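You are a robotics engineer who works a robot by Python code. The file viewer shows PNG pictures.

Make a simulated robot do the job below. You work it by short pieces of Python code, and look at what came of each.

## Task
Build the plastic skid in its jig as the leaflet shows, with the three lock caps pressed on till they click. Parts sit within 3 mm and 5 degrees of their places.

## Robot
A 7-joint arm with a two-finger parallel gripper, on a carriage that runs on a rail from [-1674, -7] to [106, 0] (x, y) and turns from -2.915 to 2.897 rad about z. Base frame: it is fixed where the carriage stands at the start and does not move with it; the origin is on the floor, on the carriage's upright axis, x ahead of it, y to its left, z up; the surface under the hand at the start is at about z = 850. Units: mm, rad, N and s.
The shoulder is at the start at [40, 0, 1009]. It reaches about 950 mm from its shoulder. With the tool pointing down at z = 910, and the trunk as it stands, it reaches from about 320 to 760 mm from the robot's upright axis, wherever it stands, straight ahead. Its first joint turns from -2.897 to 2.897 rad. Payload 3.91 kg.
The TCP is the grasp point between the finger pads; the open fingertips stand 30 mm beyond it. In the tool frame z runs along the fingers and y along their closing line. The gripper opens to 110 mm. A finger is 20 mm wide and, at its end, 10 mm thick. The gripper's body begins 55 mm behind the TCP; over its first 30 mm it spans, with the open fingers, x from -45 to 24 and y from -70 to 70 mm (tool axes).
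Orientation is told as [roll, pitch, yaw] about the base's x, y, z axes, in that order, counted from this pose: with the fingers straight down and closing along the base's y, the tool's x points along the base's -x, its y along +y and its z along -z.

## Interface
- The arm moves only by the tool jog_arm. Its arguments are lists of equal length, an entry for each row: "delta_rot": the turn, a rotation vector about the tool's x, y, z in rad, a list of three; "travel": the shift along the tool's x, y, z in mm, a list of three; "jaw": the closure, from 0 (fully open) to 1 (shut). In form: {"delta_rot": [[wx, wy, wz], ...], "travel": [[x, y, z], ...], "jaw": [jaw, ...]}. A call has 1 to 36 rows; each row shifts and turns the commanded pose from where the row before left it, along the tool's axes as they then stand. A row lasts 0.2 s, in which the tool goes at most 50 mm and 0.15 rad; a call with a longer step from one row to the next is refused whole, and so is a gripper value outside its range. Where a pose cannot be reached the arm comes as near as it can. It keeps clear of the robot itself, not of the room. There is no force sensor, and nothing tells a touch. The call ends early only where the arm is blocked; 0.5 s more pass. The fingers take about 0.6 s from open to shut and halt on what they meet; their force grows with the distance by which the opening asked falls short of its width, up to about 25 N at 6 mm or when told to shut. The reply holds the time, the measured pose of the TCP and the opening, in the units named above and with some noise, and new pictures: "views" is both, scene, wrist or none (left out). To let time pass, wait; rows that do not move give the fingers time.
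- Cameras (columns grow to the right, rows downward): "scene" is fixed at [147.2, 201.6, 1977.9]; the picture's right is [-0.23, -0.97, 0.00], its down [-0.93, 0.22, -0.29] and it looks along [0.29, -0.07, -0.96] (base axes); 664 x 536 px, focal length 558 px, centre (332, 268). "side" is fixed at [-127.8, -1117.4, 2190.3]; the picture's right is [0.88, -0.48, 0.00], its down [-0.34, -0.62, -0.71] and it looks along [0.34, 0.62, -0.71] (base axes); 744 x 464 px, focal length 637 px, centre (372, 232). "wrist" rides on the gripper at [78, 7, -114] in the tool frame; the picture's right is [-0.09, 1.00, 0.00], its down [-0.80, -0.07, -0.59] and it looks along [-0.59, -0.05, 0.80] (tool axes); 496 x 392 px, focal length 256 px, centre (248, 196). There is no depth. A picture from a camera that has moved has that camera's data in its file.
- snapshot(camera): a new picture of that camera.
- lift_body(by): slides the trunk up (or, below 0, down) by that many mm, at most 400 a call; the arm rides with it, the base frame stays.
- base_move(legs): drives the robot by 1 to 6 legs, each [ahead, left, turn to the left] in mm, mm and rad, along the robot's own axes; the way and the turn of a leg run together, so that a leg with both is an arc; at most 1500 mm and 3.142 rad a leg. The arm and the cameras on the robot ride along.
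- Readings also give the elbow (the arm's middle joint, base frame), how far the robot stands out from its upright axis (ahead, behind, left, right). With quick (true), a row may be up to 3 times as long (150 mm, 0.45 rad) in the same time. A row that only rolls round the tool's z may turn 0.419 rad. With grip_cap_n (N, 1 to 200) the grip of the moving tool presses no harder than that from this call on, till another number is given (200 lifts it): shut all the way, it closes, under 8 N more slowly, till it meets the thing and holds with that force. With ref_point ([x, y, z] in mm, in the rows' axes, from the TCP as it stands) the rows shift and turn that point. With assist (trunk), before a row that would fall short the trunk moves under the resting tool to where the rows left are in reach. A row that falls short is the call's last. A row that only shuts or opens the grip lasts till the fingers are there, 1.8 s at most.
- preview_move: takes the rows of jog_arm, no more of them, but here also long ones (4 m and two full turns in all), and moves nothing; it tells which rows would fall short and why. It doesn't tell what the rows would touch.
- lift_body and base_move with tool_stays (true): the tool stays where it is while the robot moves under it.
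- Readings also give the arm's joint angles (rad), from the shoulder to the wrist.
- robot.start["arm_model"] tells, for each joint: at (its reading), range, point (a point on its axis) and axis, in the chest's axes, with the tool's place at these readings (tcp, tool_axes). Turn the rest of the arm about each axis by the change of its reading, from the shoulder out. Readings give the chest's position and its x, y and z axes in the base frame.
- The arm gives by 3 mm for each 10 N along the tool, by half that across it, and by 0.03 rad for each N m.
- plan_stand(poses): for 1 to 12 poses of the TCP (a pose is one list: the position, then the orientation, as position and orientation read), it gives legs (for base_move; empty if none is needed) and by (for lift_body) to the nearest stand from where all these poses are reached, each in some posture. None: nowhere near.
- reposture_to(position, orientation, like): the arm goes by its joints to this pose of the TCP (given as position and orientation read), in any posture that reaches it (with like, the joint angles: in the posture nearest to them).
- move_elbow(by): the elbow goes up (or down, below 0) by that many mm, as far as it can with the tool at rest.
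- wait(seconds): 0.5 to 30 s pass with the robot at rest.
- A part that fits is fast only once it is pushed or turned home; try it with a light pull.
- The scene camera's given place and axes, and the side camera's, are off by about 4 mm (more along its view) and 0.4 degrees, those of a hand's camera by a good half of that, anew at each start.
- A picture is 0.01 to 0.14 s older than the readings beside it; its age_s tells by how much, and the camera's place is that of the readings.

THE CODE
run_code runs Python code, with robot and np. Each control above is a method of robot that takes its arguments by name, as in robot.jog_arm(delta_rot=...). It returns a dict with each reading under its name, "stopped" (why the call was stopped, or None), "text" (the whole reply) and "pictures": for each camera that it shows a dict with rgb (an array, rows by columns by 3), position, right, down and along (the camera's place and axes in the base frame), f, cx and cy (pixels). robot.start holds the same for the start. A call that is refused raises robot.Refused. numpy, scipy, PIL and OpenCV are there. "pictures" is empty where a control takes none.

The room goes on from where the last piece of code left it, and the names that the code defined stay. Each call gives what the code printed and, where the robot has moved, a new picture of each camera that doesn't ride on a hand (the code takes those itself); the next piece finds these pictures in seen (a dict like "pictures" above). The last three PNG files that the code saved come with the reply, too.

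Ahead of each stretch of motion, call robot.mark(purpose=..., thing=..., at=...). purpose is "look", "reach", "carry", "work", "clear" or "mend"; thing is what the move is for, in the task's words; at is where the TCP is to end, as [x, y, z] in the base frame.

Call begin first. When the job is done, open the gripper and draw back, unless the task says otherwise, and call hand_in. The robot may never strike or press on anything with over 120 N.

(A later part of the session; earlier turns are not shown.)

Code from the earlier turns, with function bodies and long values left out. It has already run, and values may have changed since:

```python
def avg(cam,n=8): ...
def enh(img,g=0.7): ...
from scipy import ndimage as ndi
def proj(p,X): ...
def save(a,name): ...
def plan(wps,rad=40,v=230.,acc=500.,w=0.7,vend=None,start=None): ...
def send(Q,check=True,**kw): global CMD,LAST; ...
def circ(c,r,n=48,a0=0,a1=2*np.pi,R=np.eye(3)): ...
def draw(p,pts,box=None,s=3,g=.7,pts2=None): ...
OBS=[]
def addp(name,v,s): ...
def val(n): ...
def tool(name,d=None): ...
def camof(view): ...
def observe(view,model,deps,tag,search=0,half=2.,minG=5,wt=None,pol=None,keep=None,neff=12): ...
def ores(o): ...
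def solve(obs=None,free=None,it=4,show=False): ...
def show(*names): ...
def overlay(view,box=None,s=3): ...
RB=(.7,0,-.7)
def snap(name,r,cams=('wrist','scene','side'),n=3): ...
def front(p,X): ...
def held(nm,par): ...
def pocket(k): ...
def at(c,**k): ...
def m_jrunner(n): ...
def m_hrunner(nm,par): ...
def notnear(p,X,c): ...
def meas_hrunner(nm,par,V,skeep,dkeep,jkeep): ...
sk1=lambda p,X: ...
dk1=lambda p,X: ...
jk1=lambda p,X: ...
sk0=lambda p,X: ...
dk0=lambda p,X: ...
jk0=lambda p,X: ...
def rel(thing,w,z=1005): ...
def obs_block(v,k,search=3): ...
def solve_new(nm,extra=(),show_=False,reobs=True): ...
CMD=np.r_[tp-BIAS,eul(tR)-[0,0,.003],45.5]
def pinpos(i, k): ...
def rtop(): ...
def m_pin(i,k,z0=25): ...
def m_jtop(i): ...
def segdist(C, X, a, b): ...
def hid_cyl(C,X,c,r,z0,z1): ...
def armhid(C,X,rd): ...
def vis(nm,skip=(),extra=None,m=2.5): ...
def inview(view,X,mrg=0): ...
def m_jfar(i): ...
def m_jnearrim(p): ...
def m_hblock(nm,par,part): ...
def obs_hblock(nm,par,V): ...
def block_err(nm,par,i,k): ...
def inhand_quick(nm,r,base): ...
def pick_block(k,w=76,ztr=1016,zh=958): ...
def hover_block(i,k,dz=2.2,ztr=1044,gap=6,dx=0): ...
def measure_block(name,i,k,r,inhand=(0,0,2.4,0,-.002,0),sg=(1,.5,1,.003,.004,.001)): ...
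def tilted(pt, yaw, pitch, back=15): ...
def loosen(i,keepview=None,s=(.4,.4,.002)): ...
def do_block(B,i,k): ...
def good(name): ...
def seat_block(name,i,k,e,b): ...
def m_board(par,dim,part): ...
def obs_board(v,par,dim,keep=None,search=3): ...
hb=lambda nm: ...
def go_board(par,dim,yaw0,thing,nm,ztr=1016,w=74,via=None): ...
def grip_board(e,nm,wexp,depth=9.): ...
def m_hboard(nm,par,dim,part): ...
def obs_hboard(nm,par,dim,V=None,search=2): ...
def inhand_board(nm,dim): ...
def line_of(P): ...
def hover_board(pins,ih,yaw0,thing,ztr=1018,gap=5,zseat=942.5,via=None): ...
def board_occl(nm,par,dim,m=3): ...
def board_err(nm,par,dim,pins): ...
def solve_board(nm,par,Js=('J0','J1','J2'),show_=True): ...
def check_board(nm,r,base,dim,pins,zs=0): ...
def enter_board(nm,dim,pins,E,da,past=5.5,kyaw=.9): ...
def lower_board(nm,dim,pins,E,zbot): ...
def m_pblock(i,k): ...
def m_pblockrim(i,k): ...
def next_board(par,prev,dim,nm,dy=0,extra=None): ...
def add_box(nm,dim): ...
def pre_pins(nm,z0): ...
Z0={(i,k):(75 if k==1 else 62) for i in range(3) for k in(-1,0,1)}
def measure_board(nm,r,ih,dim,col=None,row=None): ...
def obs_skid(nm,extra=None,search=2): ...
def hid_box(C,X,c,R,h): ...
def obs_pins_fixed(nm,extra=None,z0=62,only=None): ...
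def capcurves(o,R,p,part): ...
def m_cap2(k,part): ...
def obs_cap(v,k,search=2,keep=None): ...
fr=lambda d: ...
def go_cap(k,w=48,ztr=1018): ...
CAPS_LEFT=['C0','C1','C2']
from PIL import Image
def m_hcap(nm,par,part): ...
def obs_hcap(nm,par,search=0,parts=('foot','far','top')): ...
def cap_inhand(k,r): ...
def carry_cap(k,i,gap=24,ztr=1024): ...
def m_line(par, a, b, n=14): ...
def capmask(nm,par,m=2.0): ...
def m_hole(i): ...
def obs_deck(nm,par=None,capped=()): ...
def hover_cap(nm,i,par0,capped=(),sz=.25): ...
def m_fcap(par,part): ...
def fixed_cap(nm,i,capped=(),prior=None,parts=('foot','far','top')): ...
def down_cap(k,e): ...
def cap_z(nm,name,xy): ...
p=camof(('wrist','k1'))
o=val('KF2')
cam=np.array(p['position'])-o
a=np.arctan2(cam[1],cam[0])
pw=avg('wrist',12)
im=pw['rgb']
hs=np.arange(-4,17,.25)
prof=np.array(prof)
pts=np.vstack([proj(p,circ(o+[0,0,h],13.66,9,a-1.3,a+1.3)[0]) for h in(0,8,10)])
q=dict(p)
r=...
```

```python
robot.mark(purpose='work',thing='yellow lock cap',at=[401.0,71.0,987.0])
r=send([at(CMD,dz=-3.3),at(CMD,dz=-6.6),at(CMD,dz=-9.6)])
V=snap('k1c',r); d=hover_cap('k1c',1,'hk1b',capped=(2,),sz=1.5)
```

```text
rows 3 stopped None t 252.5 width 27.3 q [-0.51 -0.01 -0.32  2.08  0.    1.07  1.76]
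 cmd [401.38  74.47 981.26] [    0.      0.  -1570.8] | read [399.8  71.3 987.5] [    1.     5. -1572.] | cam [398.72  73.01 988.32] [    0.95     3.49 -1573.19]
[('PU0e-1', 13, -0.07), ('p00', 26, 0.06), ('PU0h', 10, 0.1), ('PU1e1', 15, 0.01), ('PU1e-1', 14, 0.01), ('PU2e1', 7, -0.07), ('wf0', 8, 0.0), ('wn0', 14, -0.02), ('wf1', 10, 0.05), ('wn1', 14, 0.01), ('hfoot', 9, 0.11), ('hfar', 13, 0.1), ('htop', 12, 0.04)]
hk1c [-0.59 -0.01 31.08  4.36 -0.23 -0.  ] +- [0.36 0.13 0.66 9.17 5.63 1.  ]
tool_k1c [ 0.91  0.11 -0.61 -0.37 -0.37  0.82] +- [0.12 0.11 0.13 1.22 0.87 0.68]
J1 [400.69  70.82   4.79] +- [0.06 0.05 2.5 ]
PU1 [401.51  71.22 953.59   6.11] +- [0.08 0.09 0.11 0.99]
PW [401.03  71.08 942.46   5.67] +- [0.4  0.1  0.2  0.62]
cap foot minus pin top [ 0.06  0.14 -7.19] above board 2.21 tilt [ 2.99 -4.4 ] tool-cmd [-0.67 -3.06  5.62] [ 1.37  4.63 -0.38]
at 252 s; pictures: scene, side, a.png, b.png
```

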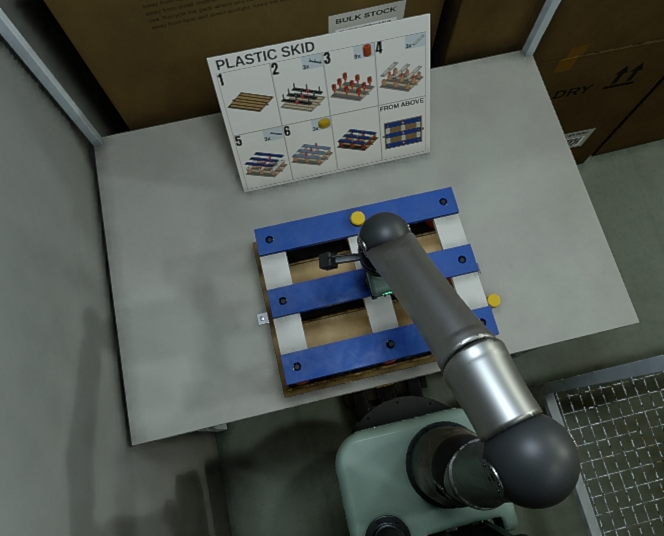

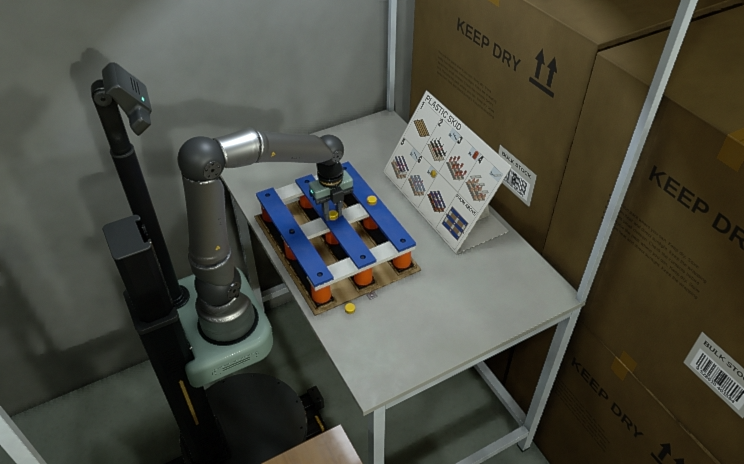

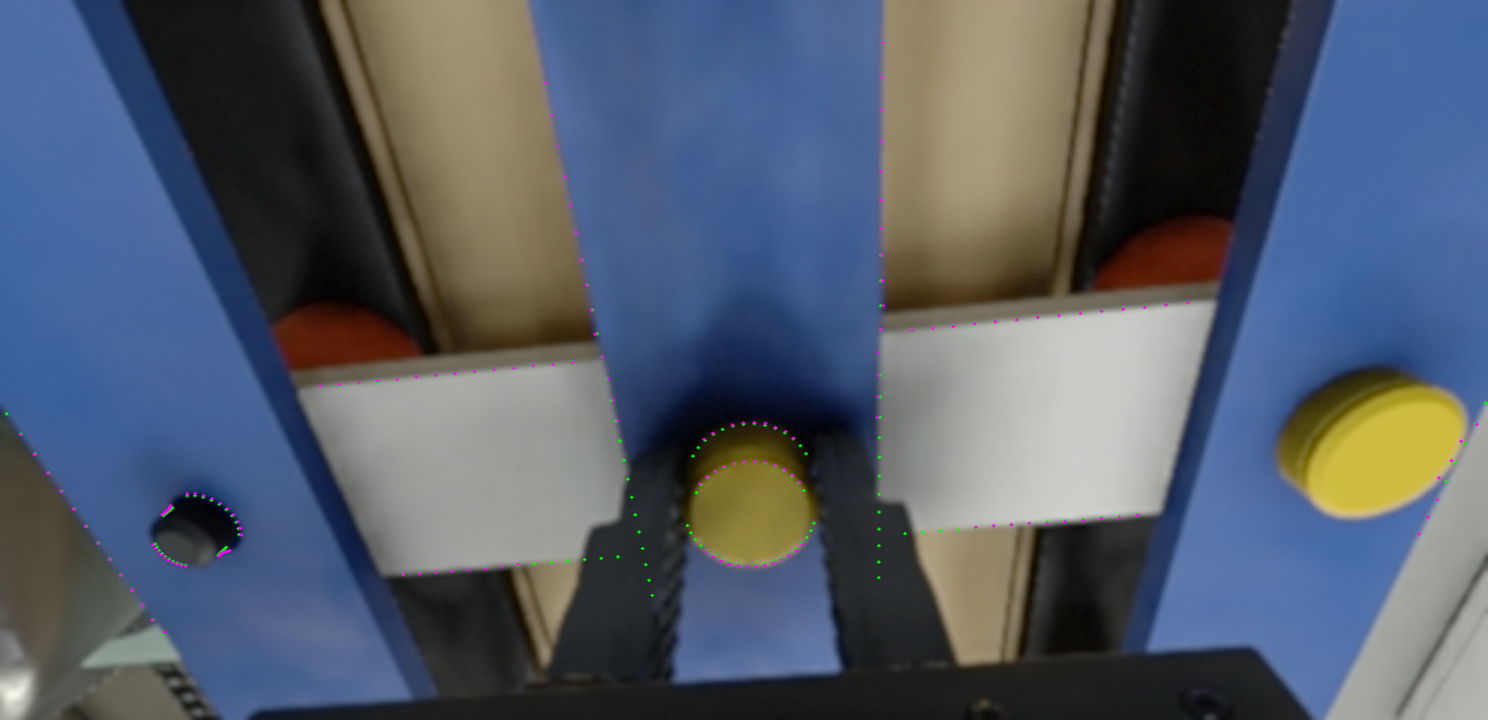

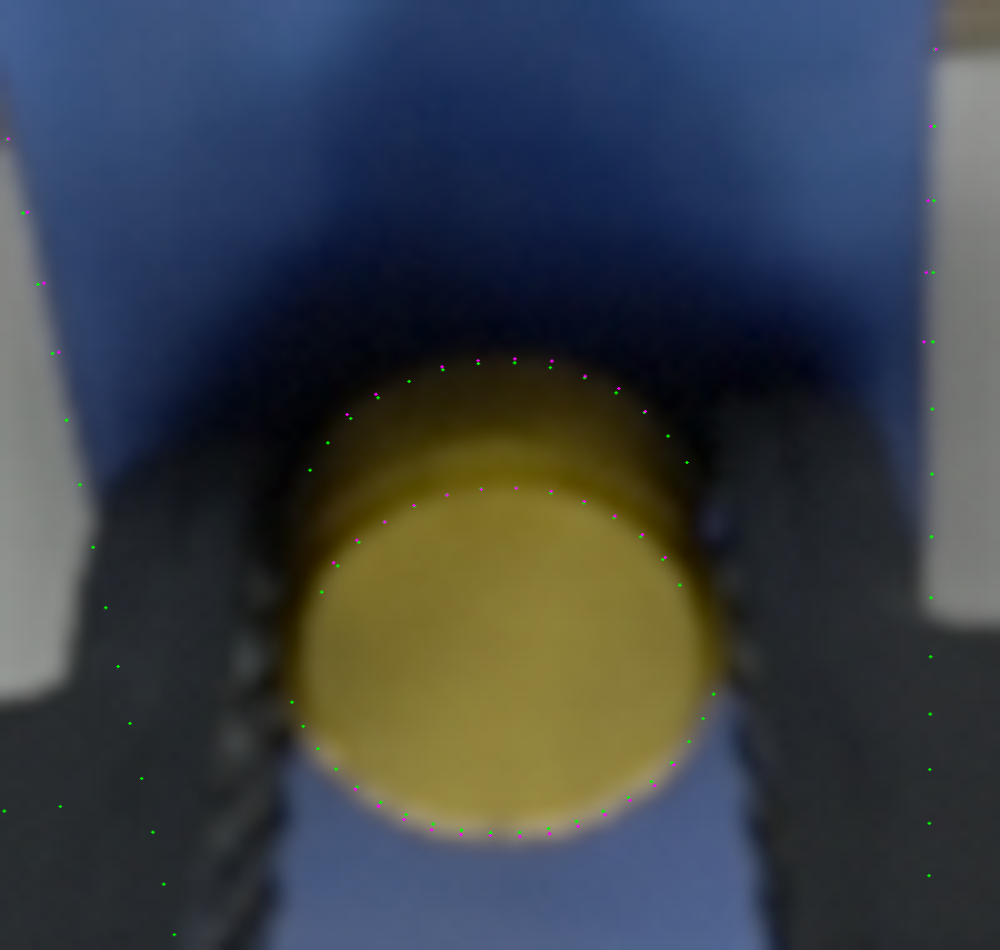

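```python
r=send([at(CMD,z=985.5),at(CMD,z=989),at(CMD,z=991.6)])
V=snap('k1d',r); d=hover_cap('k1d',1,'hk1c',capped=(2,),sz=.6); print(tool('k1c')[0],tool('k1d')[0])
```

```text
rows 3 stopped None t 253.3 width 26.8 q [-0.51 -0.01 -0.32  2.08  0.    1.07  1.77]
 cmd [401.38  74.47 991.6 ] [    0.      0.  -1570.8] | read [399.9  71.3 987.2] [   -1.     5. -1572.] | cam [400.44  72.57 988.35] [    0.71     3.14 -1572.55]
[('PU0e-1', 13, -0.07), ('p00', 26, 0.08), ('PU0h', 10, 0.17), ('PU1e1', 15, -0.0), ('PU1e-1', 14, 0.01), ('PU2e1', 6, -0.58), ('wf0', 8, 0.03), ('wn0', 14, -0.0), ('wf1', 10, 0.12), ('wn1', 14, -0.01), ('hfoot', 9, 0.12), ('hfar', 13, 0.08), ('htop', 12, -0.01)]
hk1d [-0.44  0.01 30.47  4.28 -1.04 -0.  ] +- [0.27 0.13 0.47 9.17 5.63 1.  ]
tool_k1d [ 0.89  0.11 -0.61 -0.24 -0.54  0.87] +- [0.11 0.11 0.13 1.22 0.86 0.67]
J1 [400.69  70.82   4.79] +- [0.06 0.05 2.5 ]
PU1 [401.5   71.21 953.58   5.8 ] +- [0.07 0.08 0.1  0.9 ]
PW [401.03  71.09 942.49   5.62] +- [0.4  0.09 0.2  0.55]
cap foot minus pin top [ 0.09  0.3  -6.88] above board 2.54 tilt [ 4.73 -3.72] tool-cmd [-0.59 -3.06 -5.01] [-0.46  4.76 -0.33]
[400.71  71.41 986.89] [400.79  71.41 986.59]
at 253 s; pictures: scene, side, a.png, b.png
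```

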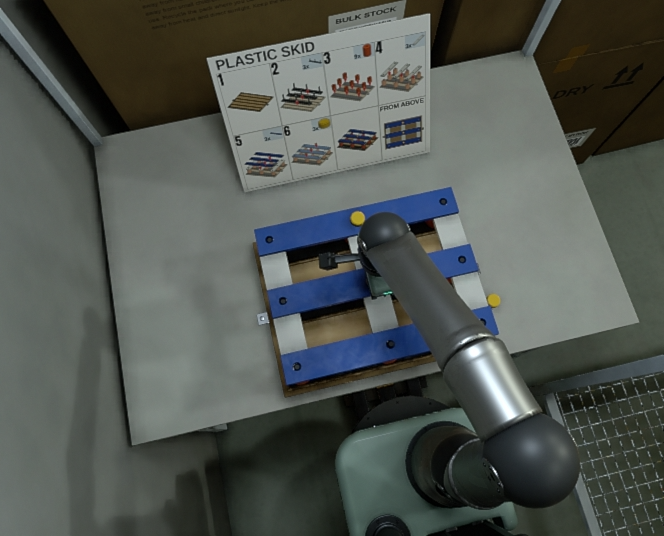

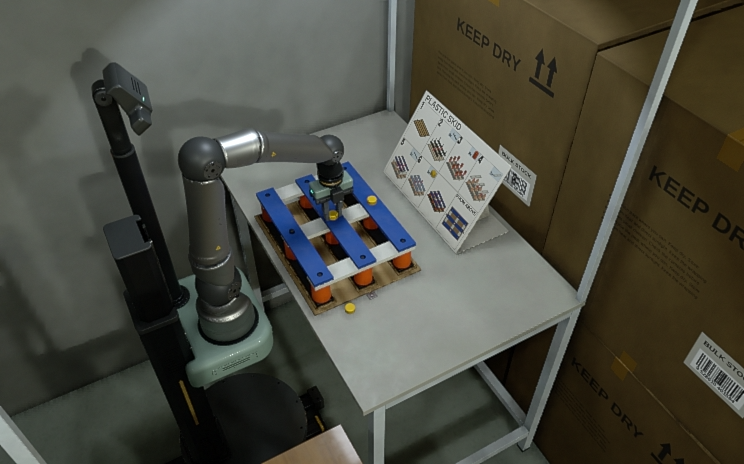

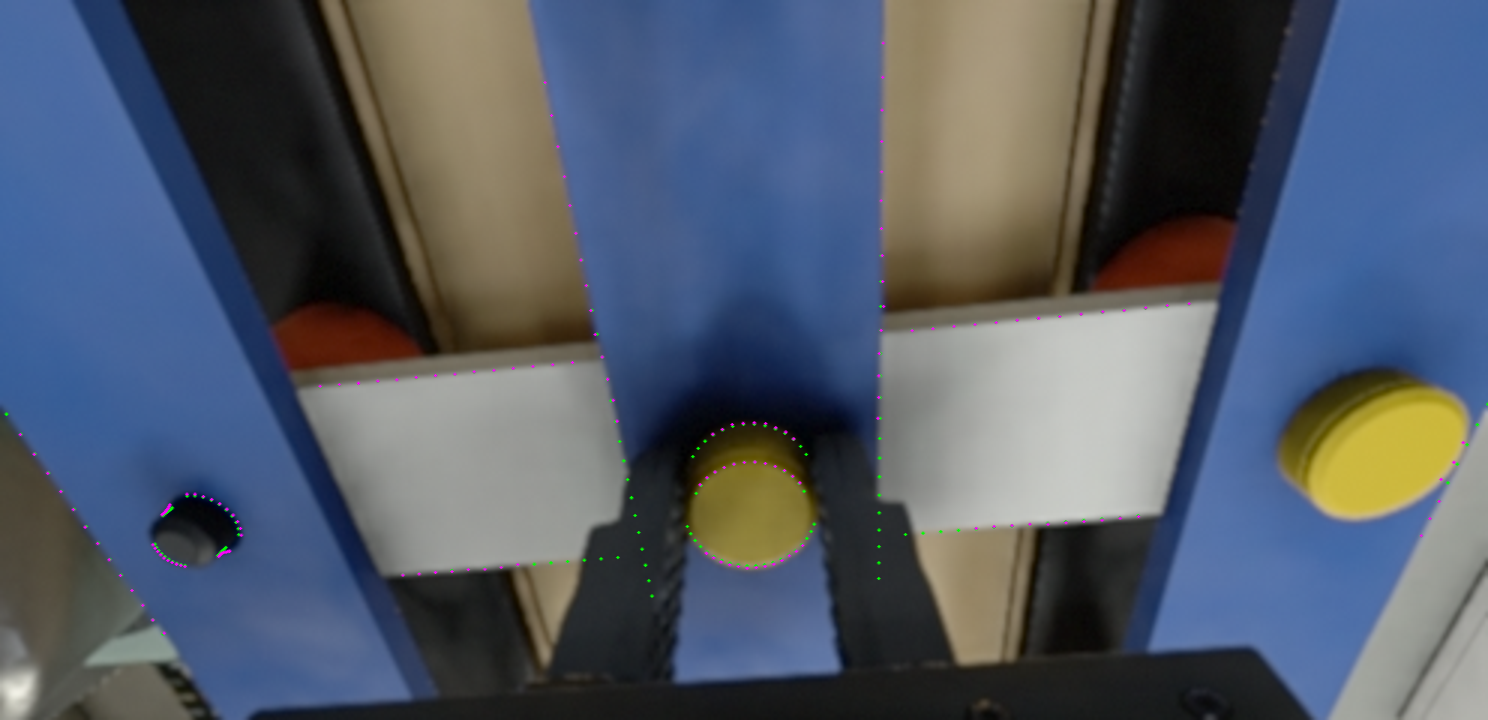

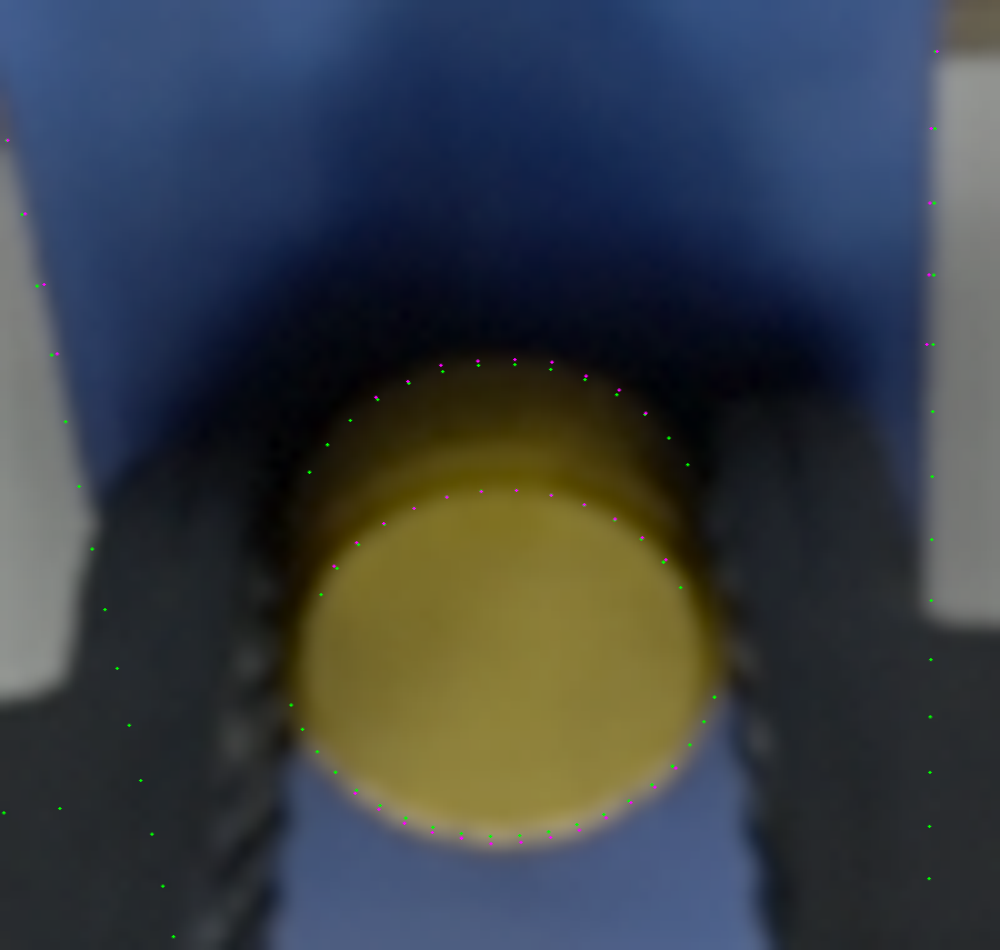

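```python
Z0[(1,0)]=200
r=rel('yellow lock cap',42,z=1018); print('sprang to',r['position'][2]); assert r['gripper_width']>38
e=go_cap('C0',w=46)
```

```text
rows 1 stopped None t 253.9 width 41.6 q [-0.51 -0.01 -0.32  2.07  0.    1.08  1.77]
 cmd [401.38  74.47 991.6 ] [    0.      0.  -1570.8] | read [401.6  70.4 990.2] [   -1.     5. -1572.] | cam [400.82  71.54 992.8 ] [    1.39     3.76 -1572.63]
sprang to 990.2
rows 11 stopped None t 256.5 width 46.0 q [-0.26  0.03 -0.81  2.3   0.04  0.83  1.  ]
 cmd [ 328.15 -166.15  908.07] [    0.      0.  -1570.8] | read [ 328.5 -169.5  906.8] [   -2.     5. -1571.] | cam [ 327.43 -169.59  907.25] [   -0.2      3.28 -1575.31]
elbow [85.0, -16.8, 1328.3]
wrist C0h C0far 20 med 0.13 | wrist C0h C0top 4 med 0.32 | 
hand minus cap foot [ 0.55 -0.16 57.55] tool-cmd [ 0.25 -3.66 -1.82] [-1.99  5.07 -0.2 ]
at 257 s; pictures: scene, side, a.png
```

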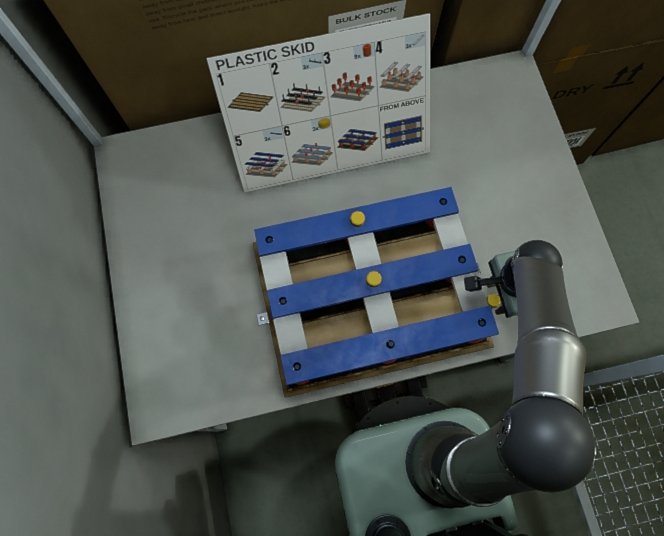

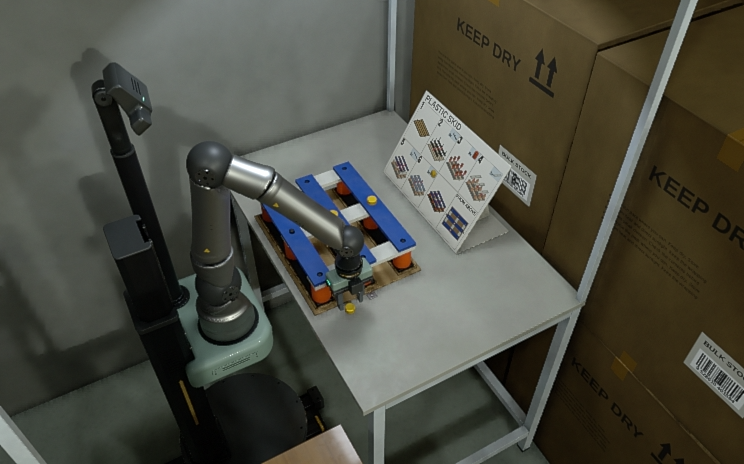

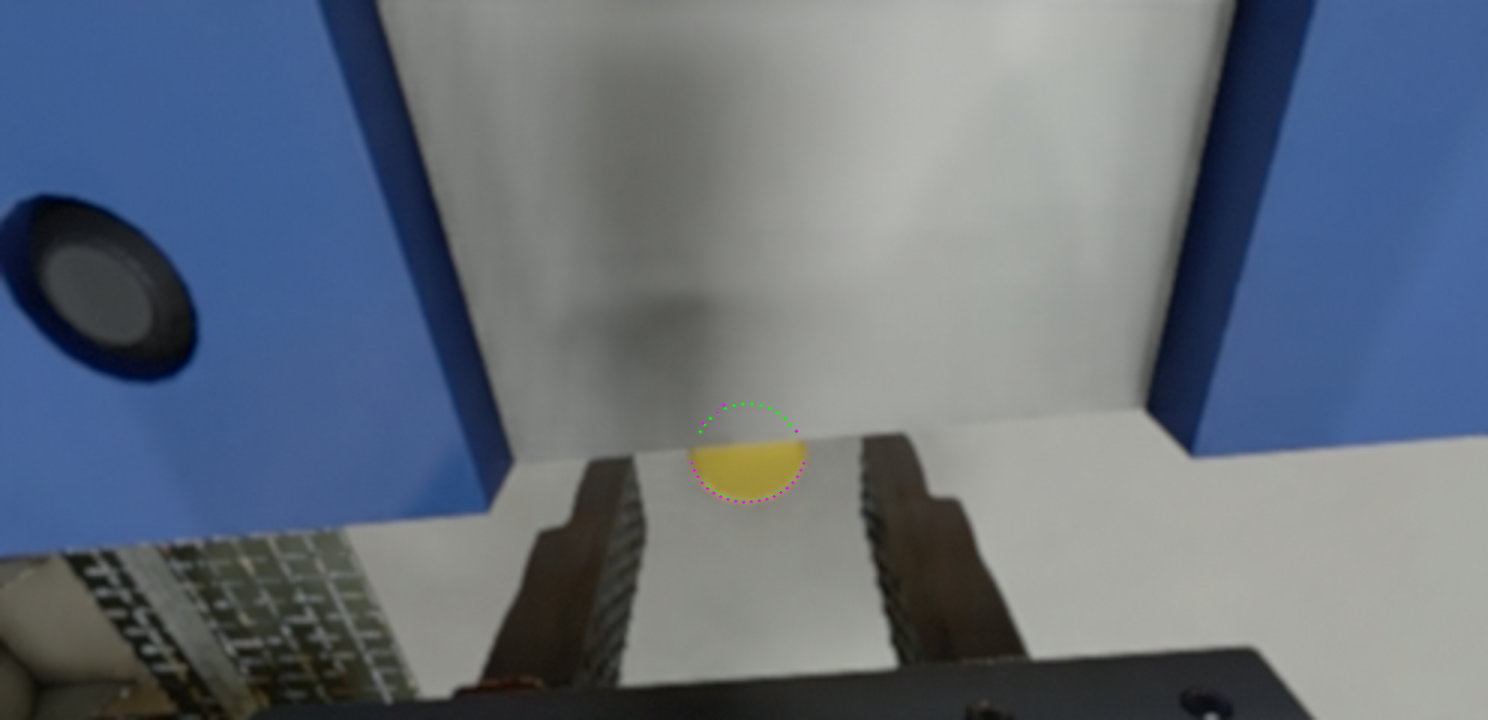

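```python
r=send(plan([at(CMD,dx=-e[0]-.1,dy=-e[1]-.2,dz=34.3-e[2],w=42)],v=90,vend=(6,30))); assert not r['stopped']
assert abs(r['position'][2]-883.2)<2.2, r['position']
r=send([at(CMD,w=17)],check=False)
V=snap('C0c',r); save(np.array(Image.fromarray(enh(V['wrist']['rgb'],.7).astype('uint8')).crop((0,0,496,240)).resize((1488,720),Image.BICUBIC)),'a.png')
save(draw(V['side'],None,(300,250,410,340),8),'b.png')
```

```text
rows 3 stopped None t 257.9 width 42.0 q [-0.24  0.09 -0.8   2.33  0.1   0.76  0.93]
 cmd [ 327.5  -166.19  884.82] [    0.      0.  -1570.8] | read [ 327.3 -170.5  884.4] [   -2.     5. -1570.] | cam [ 327.65 -169.11  885.01] [   -1.09     5.08 -1572.45]
rows 1 stopped None t 258.4 width 26.7 q [-0.24  0.09 -0.8   2.33  0.1   0.76  0.93]
 cmd [ 327.5  -166.19  884.82] [    0.      0.  -1570.8] | read [ 327.3 -170.5  884.3] [   -2.     5. -1570.] | cam [ 327.65 -169.11  884.91] [   -1.08     5.08 -1572.38]
at 258 s; pictures: scene, side, a.png, b.png
```

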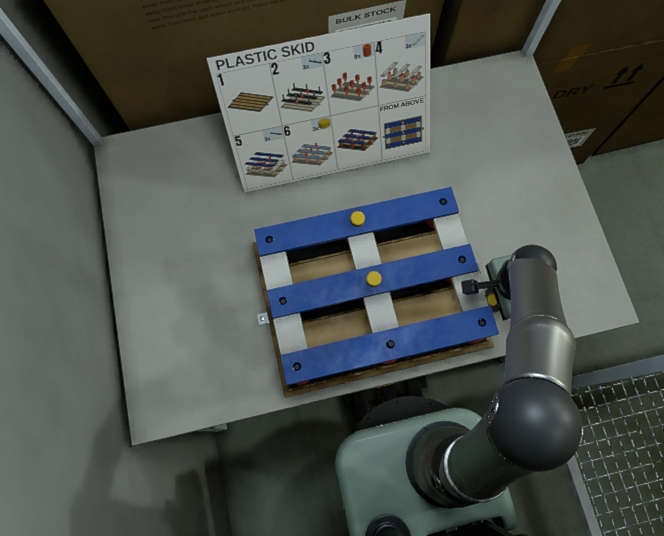

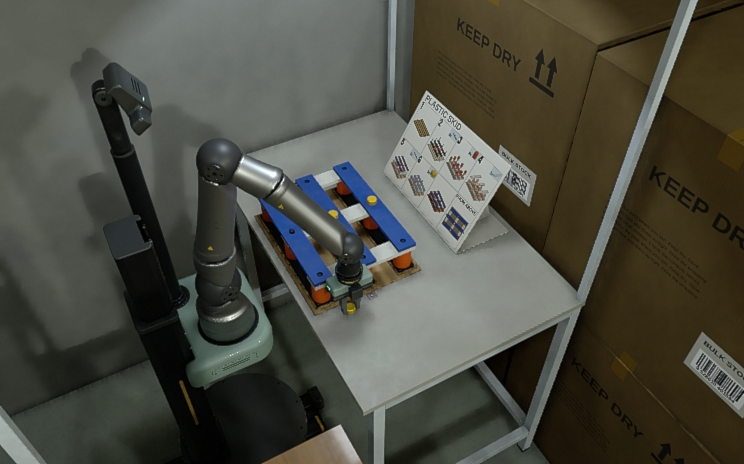

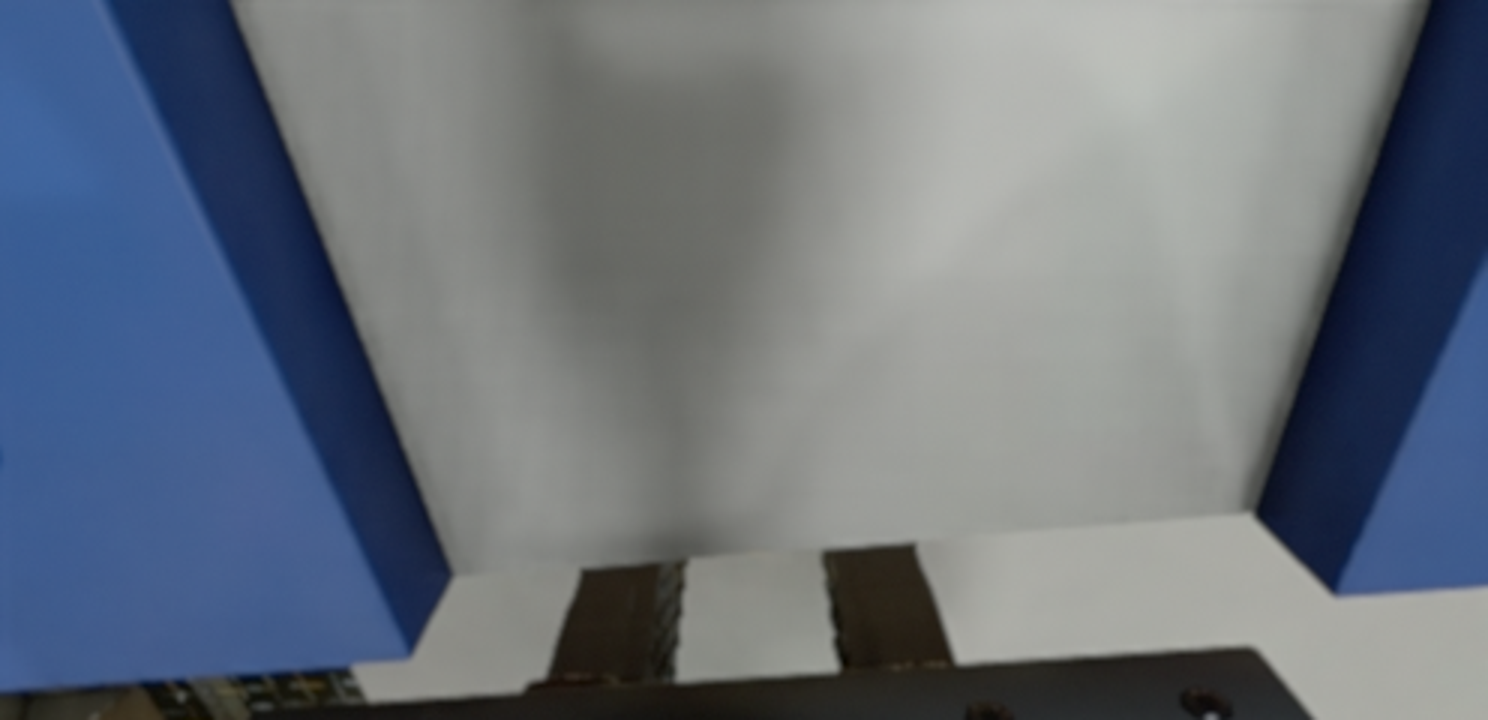

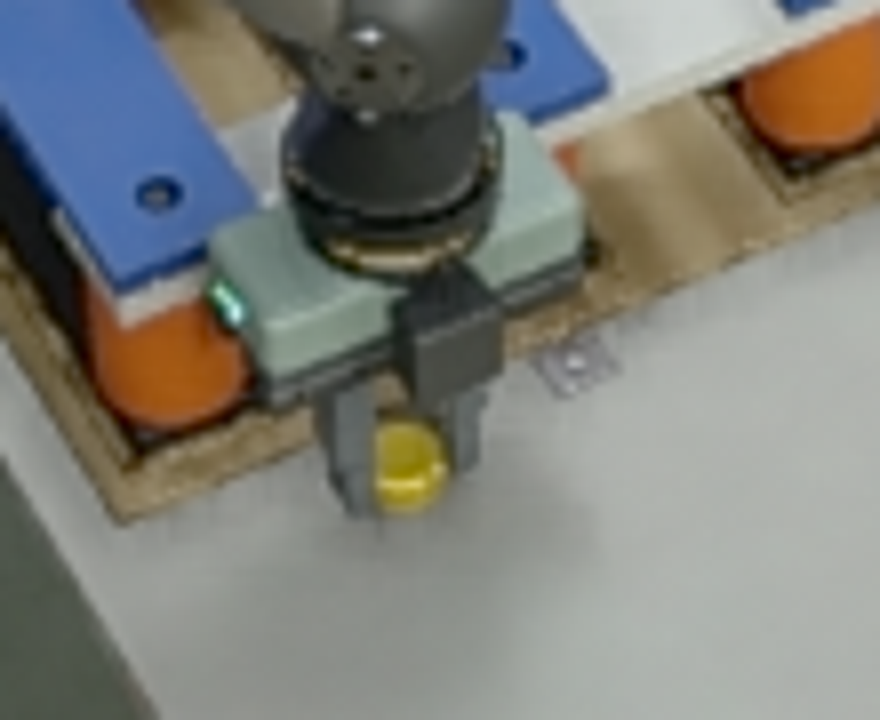

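```python
CAPS_LEFT.remove('C0'); addp('hC0',[-.1,0,34.5,0,0,0],[2,2,.5,.006,.006,.001])
r=carry_cap('C0',0,gap=5,ztr=1024); assert not r['stopped']
V=snap('k0',r)
obs_hcap('k0','hC0',2); solve([o for o in OBS if 'hC0' in o['deps']],lambda d:d=='hC0' or d.startswith('bias')); show('hC0')
OBS[:]=[o for o in OBS if 'hC0' not in o['deps']]
d=hover_cap('k0',0,'hC0',capped=(1,2))
```

```text
rows 11 stopped None t 261.0 width 26.7 q [-0.48 -0.37 -0.15  2.35 -0.05  1.16  1.93]
 cmd [ 275.94   74.06 1004.  ] [    0.      0.  -1570.8] | read [ 275.8   69.9 1004.4] [   -2.     5. -1570.] | cam [ 275.44   70.86 1004.96] [   -0.7      3.15 -1570.57]
hC0 [ 0.54  0.12 33.9  -0.75  0.89 -0.  ] +- [0.27 0.12 0.46 5.64 5.68 1.  ]
[('PU0e1', 16, -0.03), ('PU0e-1', 16, -0.01), ('PU1e1', 12, -0.03), ('wf0', 10, 0.08), ('wn0', 14, -0.03), ('hfoot', 11, 0.29), ('hfar', 13, 0.15), ('htop', 12, -0.05)]
hk0 [ 0.62  0.12 33.76 -1.97  1.79 -0.  ] +- [0.18 0.13 0.24 9.21 5.64 1.  ]
tool_k0 [-0.44 -0.07 -0.72  0.41  0.51  0.71] +- [0.23 0.22 0.3  1.26 1.24 1.11]
J0 [275.64  70.46   2.29] +- [0.08 0.06 2.5 ]
PU0 [276.31  70.8  953.97   8.23] +- [0.19 0.14 0.2  1.47]
PW [401.03  71.11 942.52   5.6 ] +- [0.4  0.09 0.19 0.54]
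cap foot minus pin top [-0.23  0.18  6.93] above board 15.96 tilt [ 0.55 -7.2 ] tool-cmd [-0.57 -4.23 -0.32] [-2.51  5.41  1.51]
at 261 s; pictures: scene, side, a.png, b.png
```

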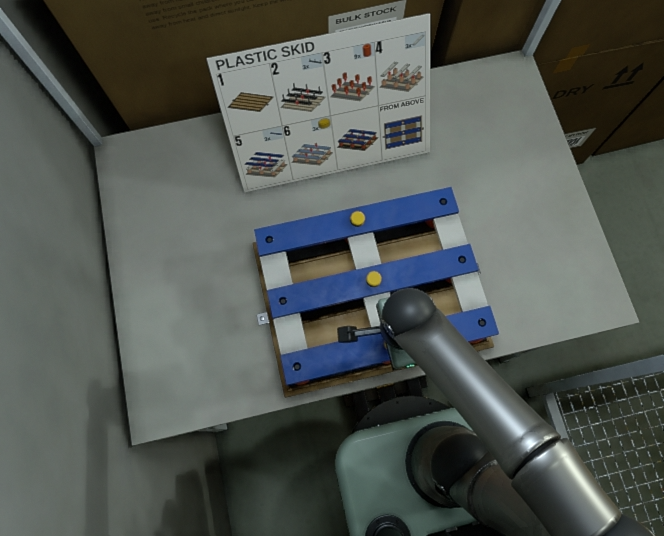

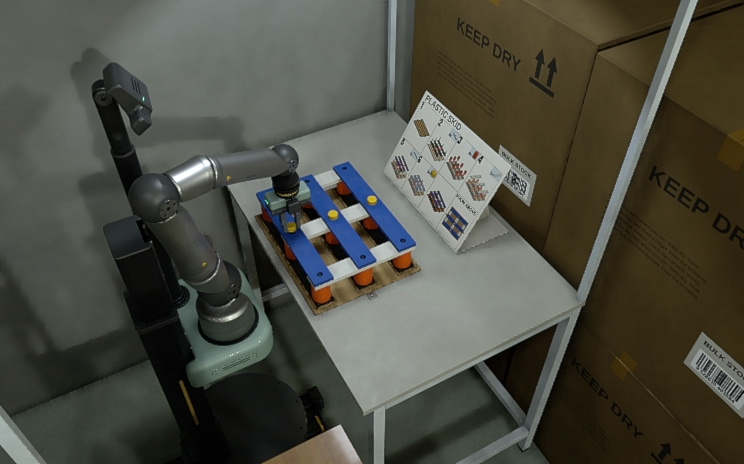

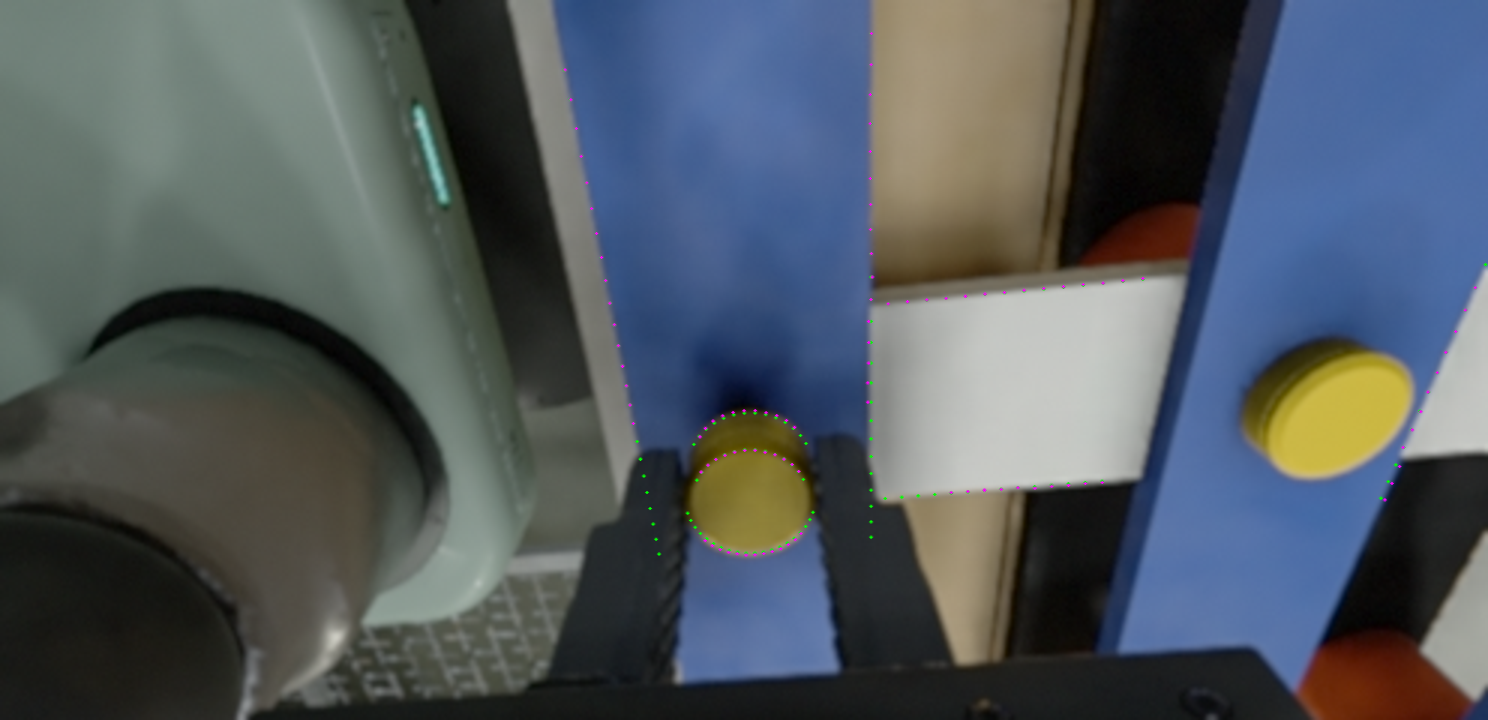

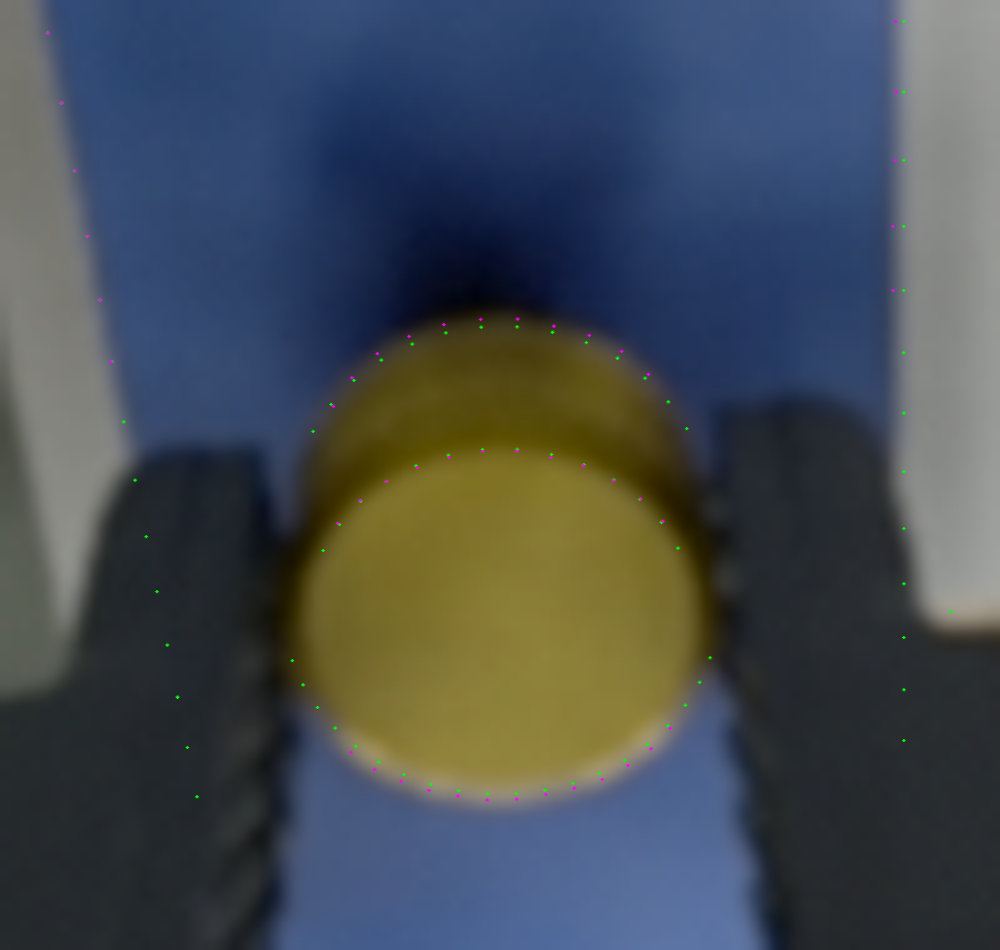

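```python
r=send([at(CMD,dx=.2,dy=-.1,dz=-3.5),at(CMD,dx=.2,dy=-.1,dz=-7.8),at(CMD,dx=.2,dy=-.1,dz=-11.6),at(CMD,dx=.2,dy=-.1,dz=-15.3)])
V=snap('k0b',r); d=hover_cap('k0b',0,'hk0',capped=(1,2))
```

```text
rows 4 stopped None t 262.1 width 26.7 q [-0.47 -0.35 -0.15  2.38 -0.05  1.12  1.93]
 cmd [276.14  73.96 988.7 ] [    0.      0.  -1570.8] | read [275.7  69.5 991.1] [   -4.     5. -1570.] | cam [274.15  71.53 991.58] [   -3.99     4.55 -1572.03]
[('PU0e1', 15, -0.0), ('PU0e-1', 15, -0.01), ('PU1e1', 7, -0.05), ('wf0', 9, 0.12), ('wn0', 14, -0.01), ('hfoot', 7, 0.04), ('hfar', 13, 0.12), ('htop', 12, 0.05)]
hk0b [ 0.52  0.04 33.64 -1.18  1.02 -0.  ] +- [0.17 0.13 0.24 9.15 5.63 1.  ]
tool_k0b [-0.32  0.8  -1.    0.51  0.63  0.26] +- [0.16 0.21 0.27 1.27 1.22 1.08]
J0 [275.64  70.46   2.29] +- [0.08 0.06 2.5 ]
PU0 [276.25  70.76 953.91   7.32] +- [0.11 0.11 0.13 1.16]
PW [401.03  71.12 942.55   5.6 ] +- [0.4  0.09 0.19 0.51]
cap foot minus pin top [-0.37  0.55 -6.54] above board 2.55 tilt [ 3.46 -6.53] tool-cmd [-0.75 -3.66  1.4 ] [-4.63  5.51  1.05]
at 262 s; pictures: scene, side, a.png, b.png
```

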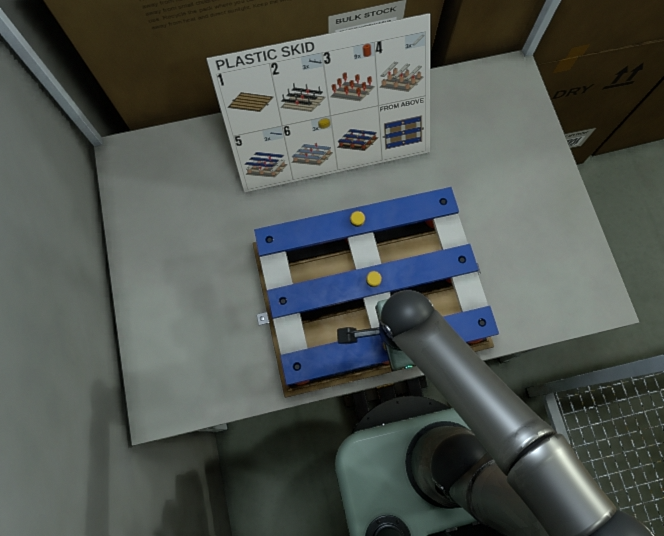

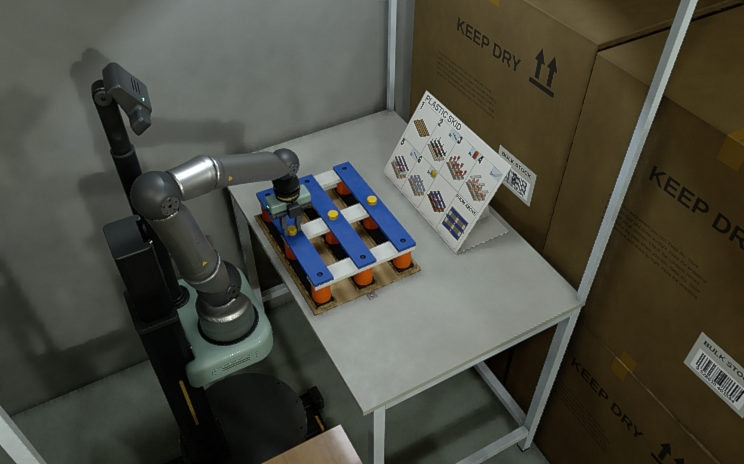

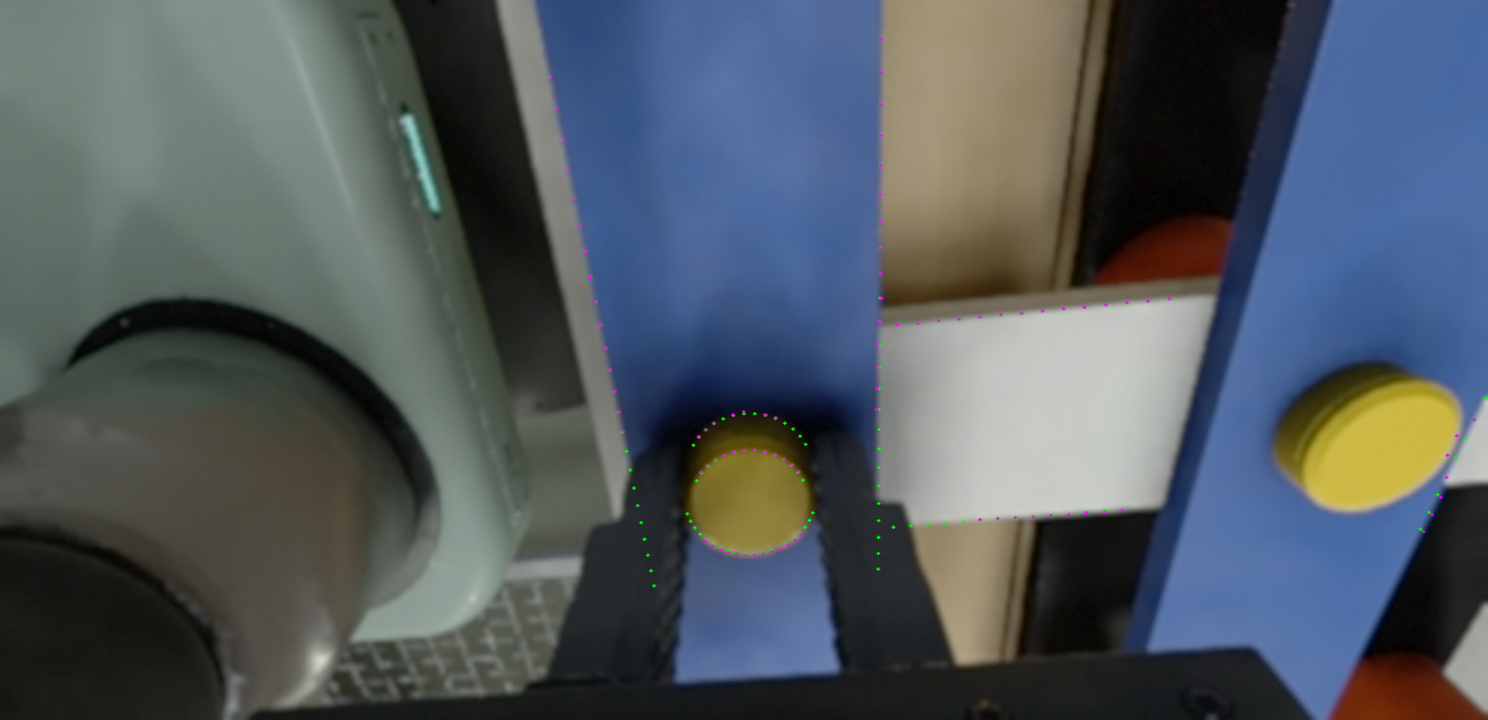

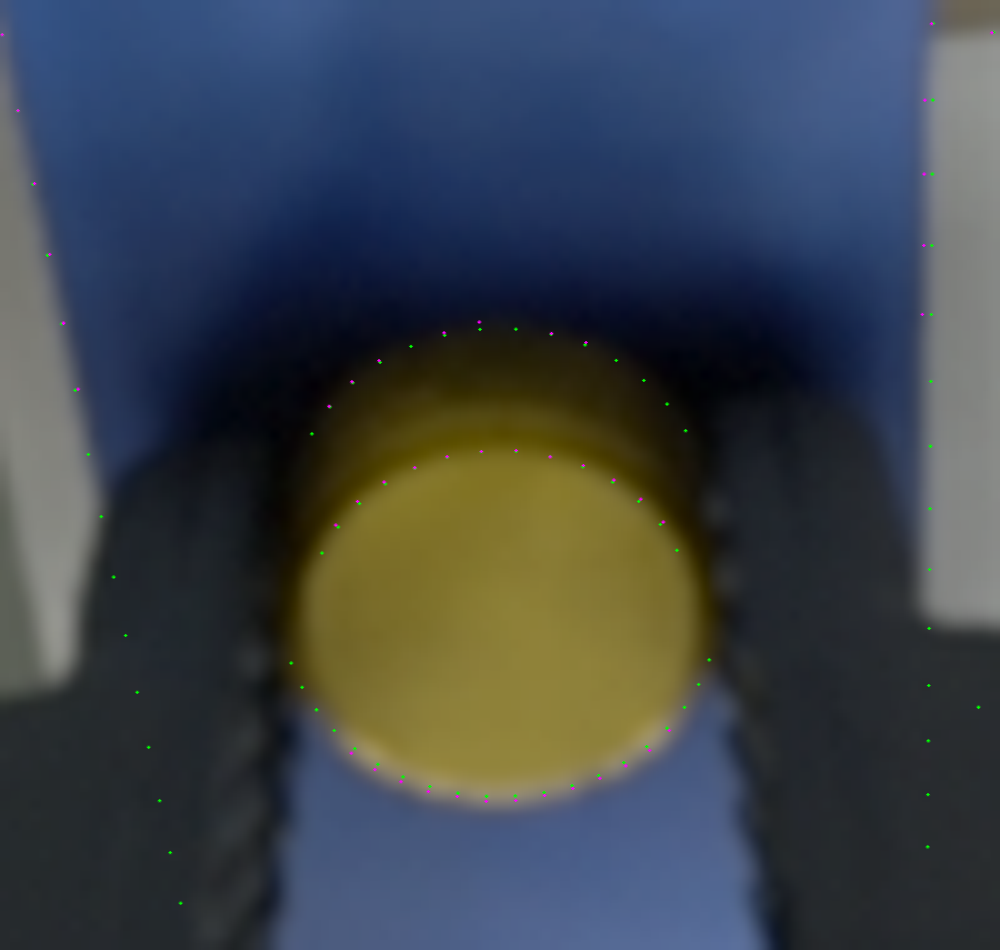

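```python
robot.mark(purpose='work',thing='yellow lock cap',at=[275.6,70.5,987.0])
r=send([at(CMD,dz=-3.2),at(CMD,dz=-6.4),at(CMD,dz=-9.3)])
V=snap('k0c',r); d=hover_cap('k0c',0,'hk0b',capped=(1,2),sz=1.5)
```

```text
rows 3 stopped None t 262.9 width 27.0 q [-0.47 -0.35 -0.14  2.38 -0.05  1.11  1.93]
 cmd [276.14  73.96 979.4 ] [    0.      0.  -1570.8] | read [275.3  69.3 987.4] [   -2.     5. -1571.] | cam [275.49  70.55 989.18] [   -1.41     2.95 -1572.69]
[('PU0e1', 15, -0.02), ('PU0e-1', 14, 0.04), ('PU1e1', 6, 0.08), ('wf0', 9, 0.07), ('wn0', 14, -0.02), ('hfoot', 11, 0.06), ('hfar', 13, 0.07), ('htop', 12, 0.0)]
hk0c [ 0.64  0.01 31.46 -0.41  1.1  -0.  ] +- [0.35 0.13 0.66 8.99 5.62 1.  ]
tool_k0c [0.1  1.01 0.4  0.63 0.53 0.3 ] +- [0.14 0.2  0.26 1.26 1.21 1.06]
J0 [275.64  70.46   2.29] +- [0.08 0.06 2.5 ]
PU0 [276.19  70.73 953.83   6.57] +- [0.09 0.11 0.11 1.01]
PW [401.03  71.12 942.56   5.61] +- [0.4  0.09 0.18 0.49]
cap foot minus pin top [-0.31  0.66 -6.65] above board 2.52 tilt [ 2.13 -6.72] tool-cmd [-0.73 -3.66  8.4 ] [-2.53  5.63  0.1 ]
at 263 s; pictures: scene, side, a.png, b.png
```

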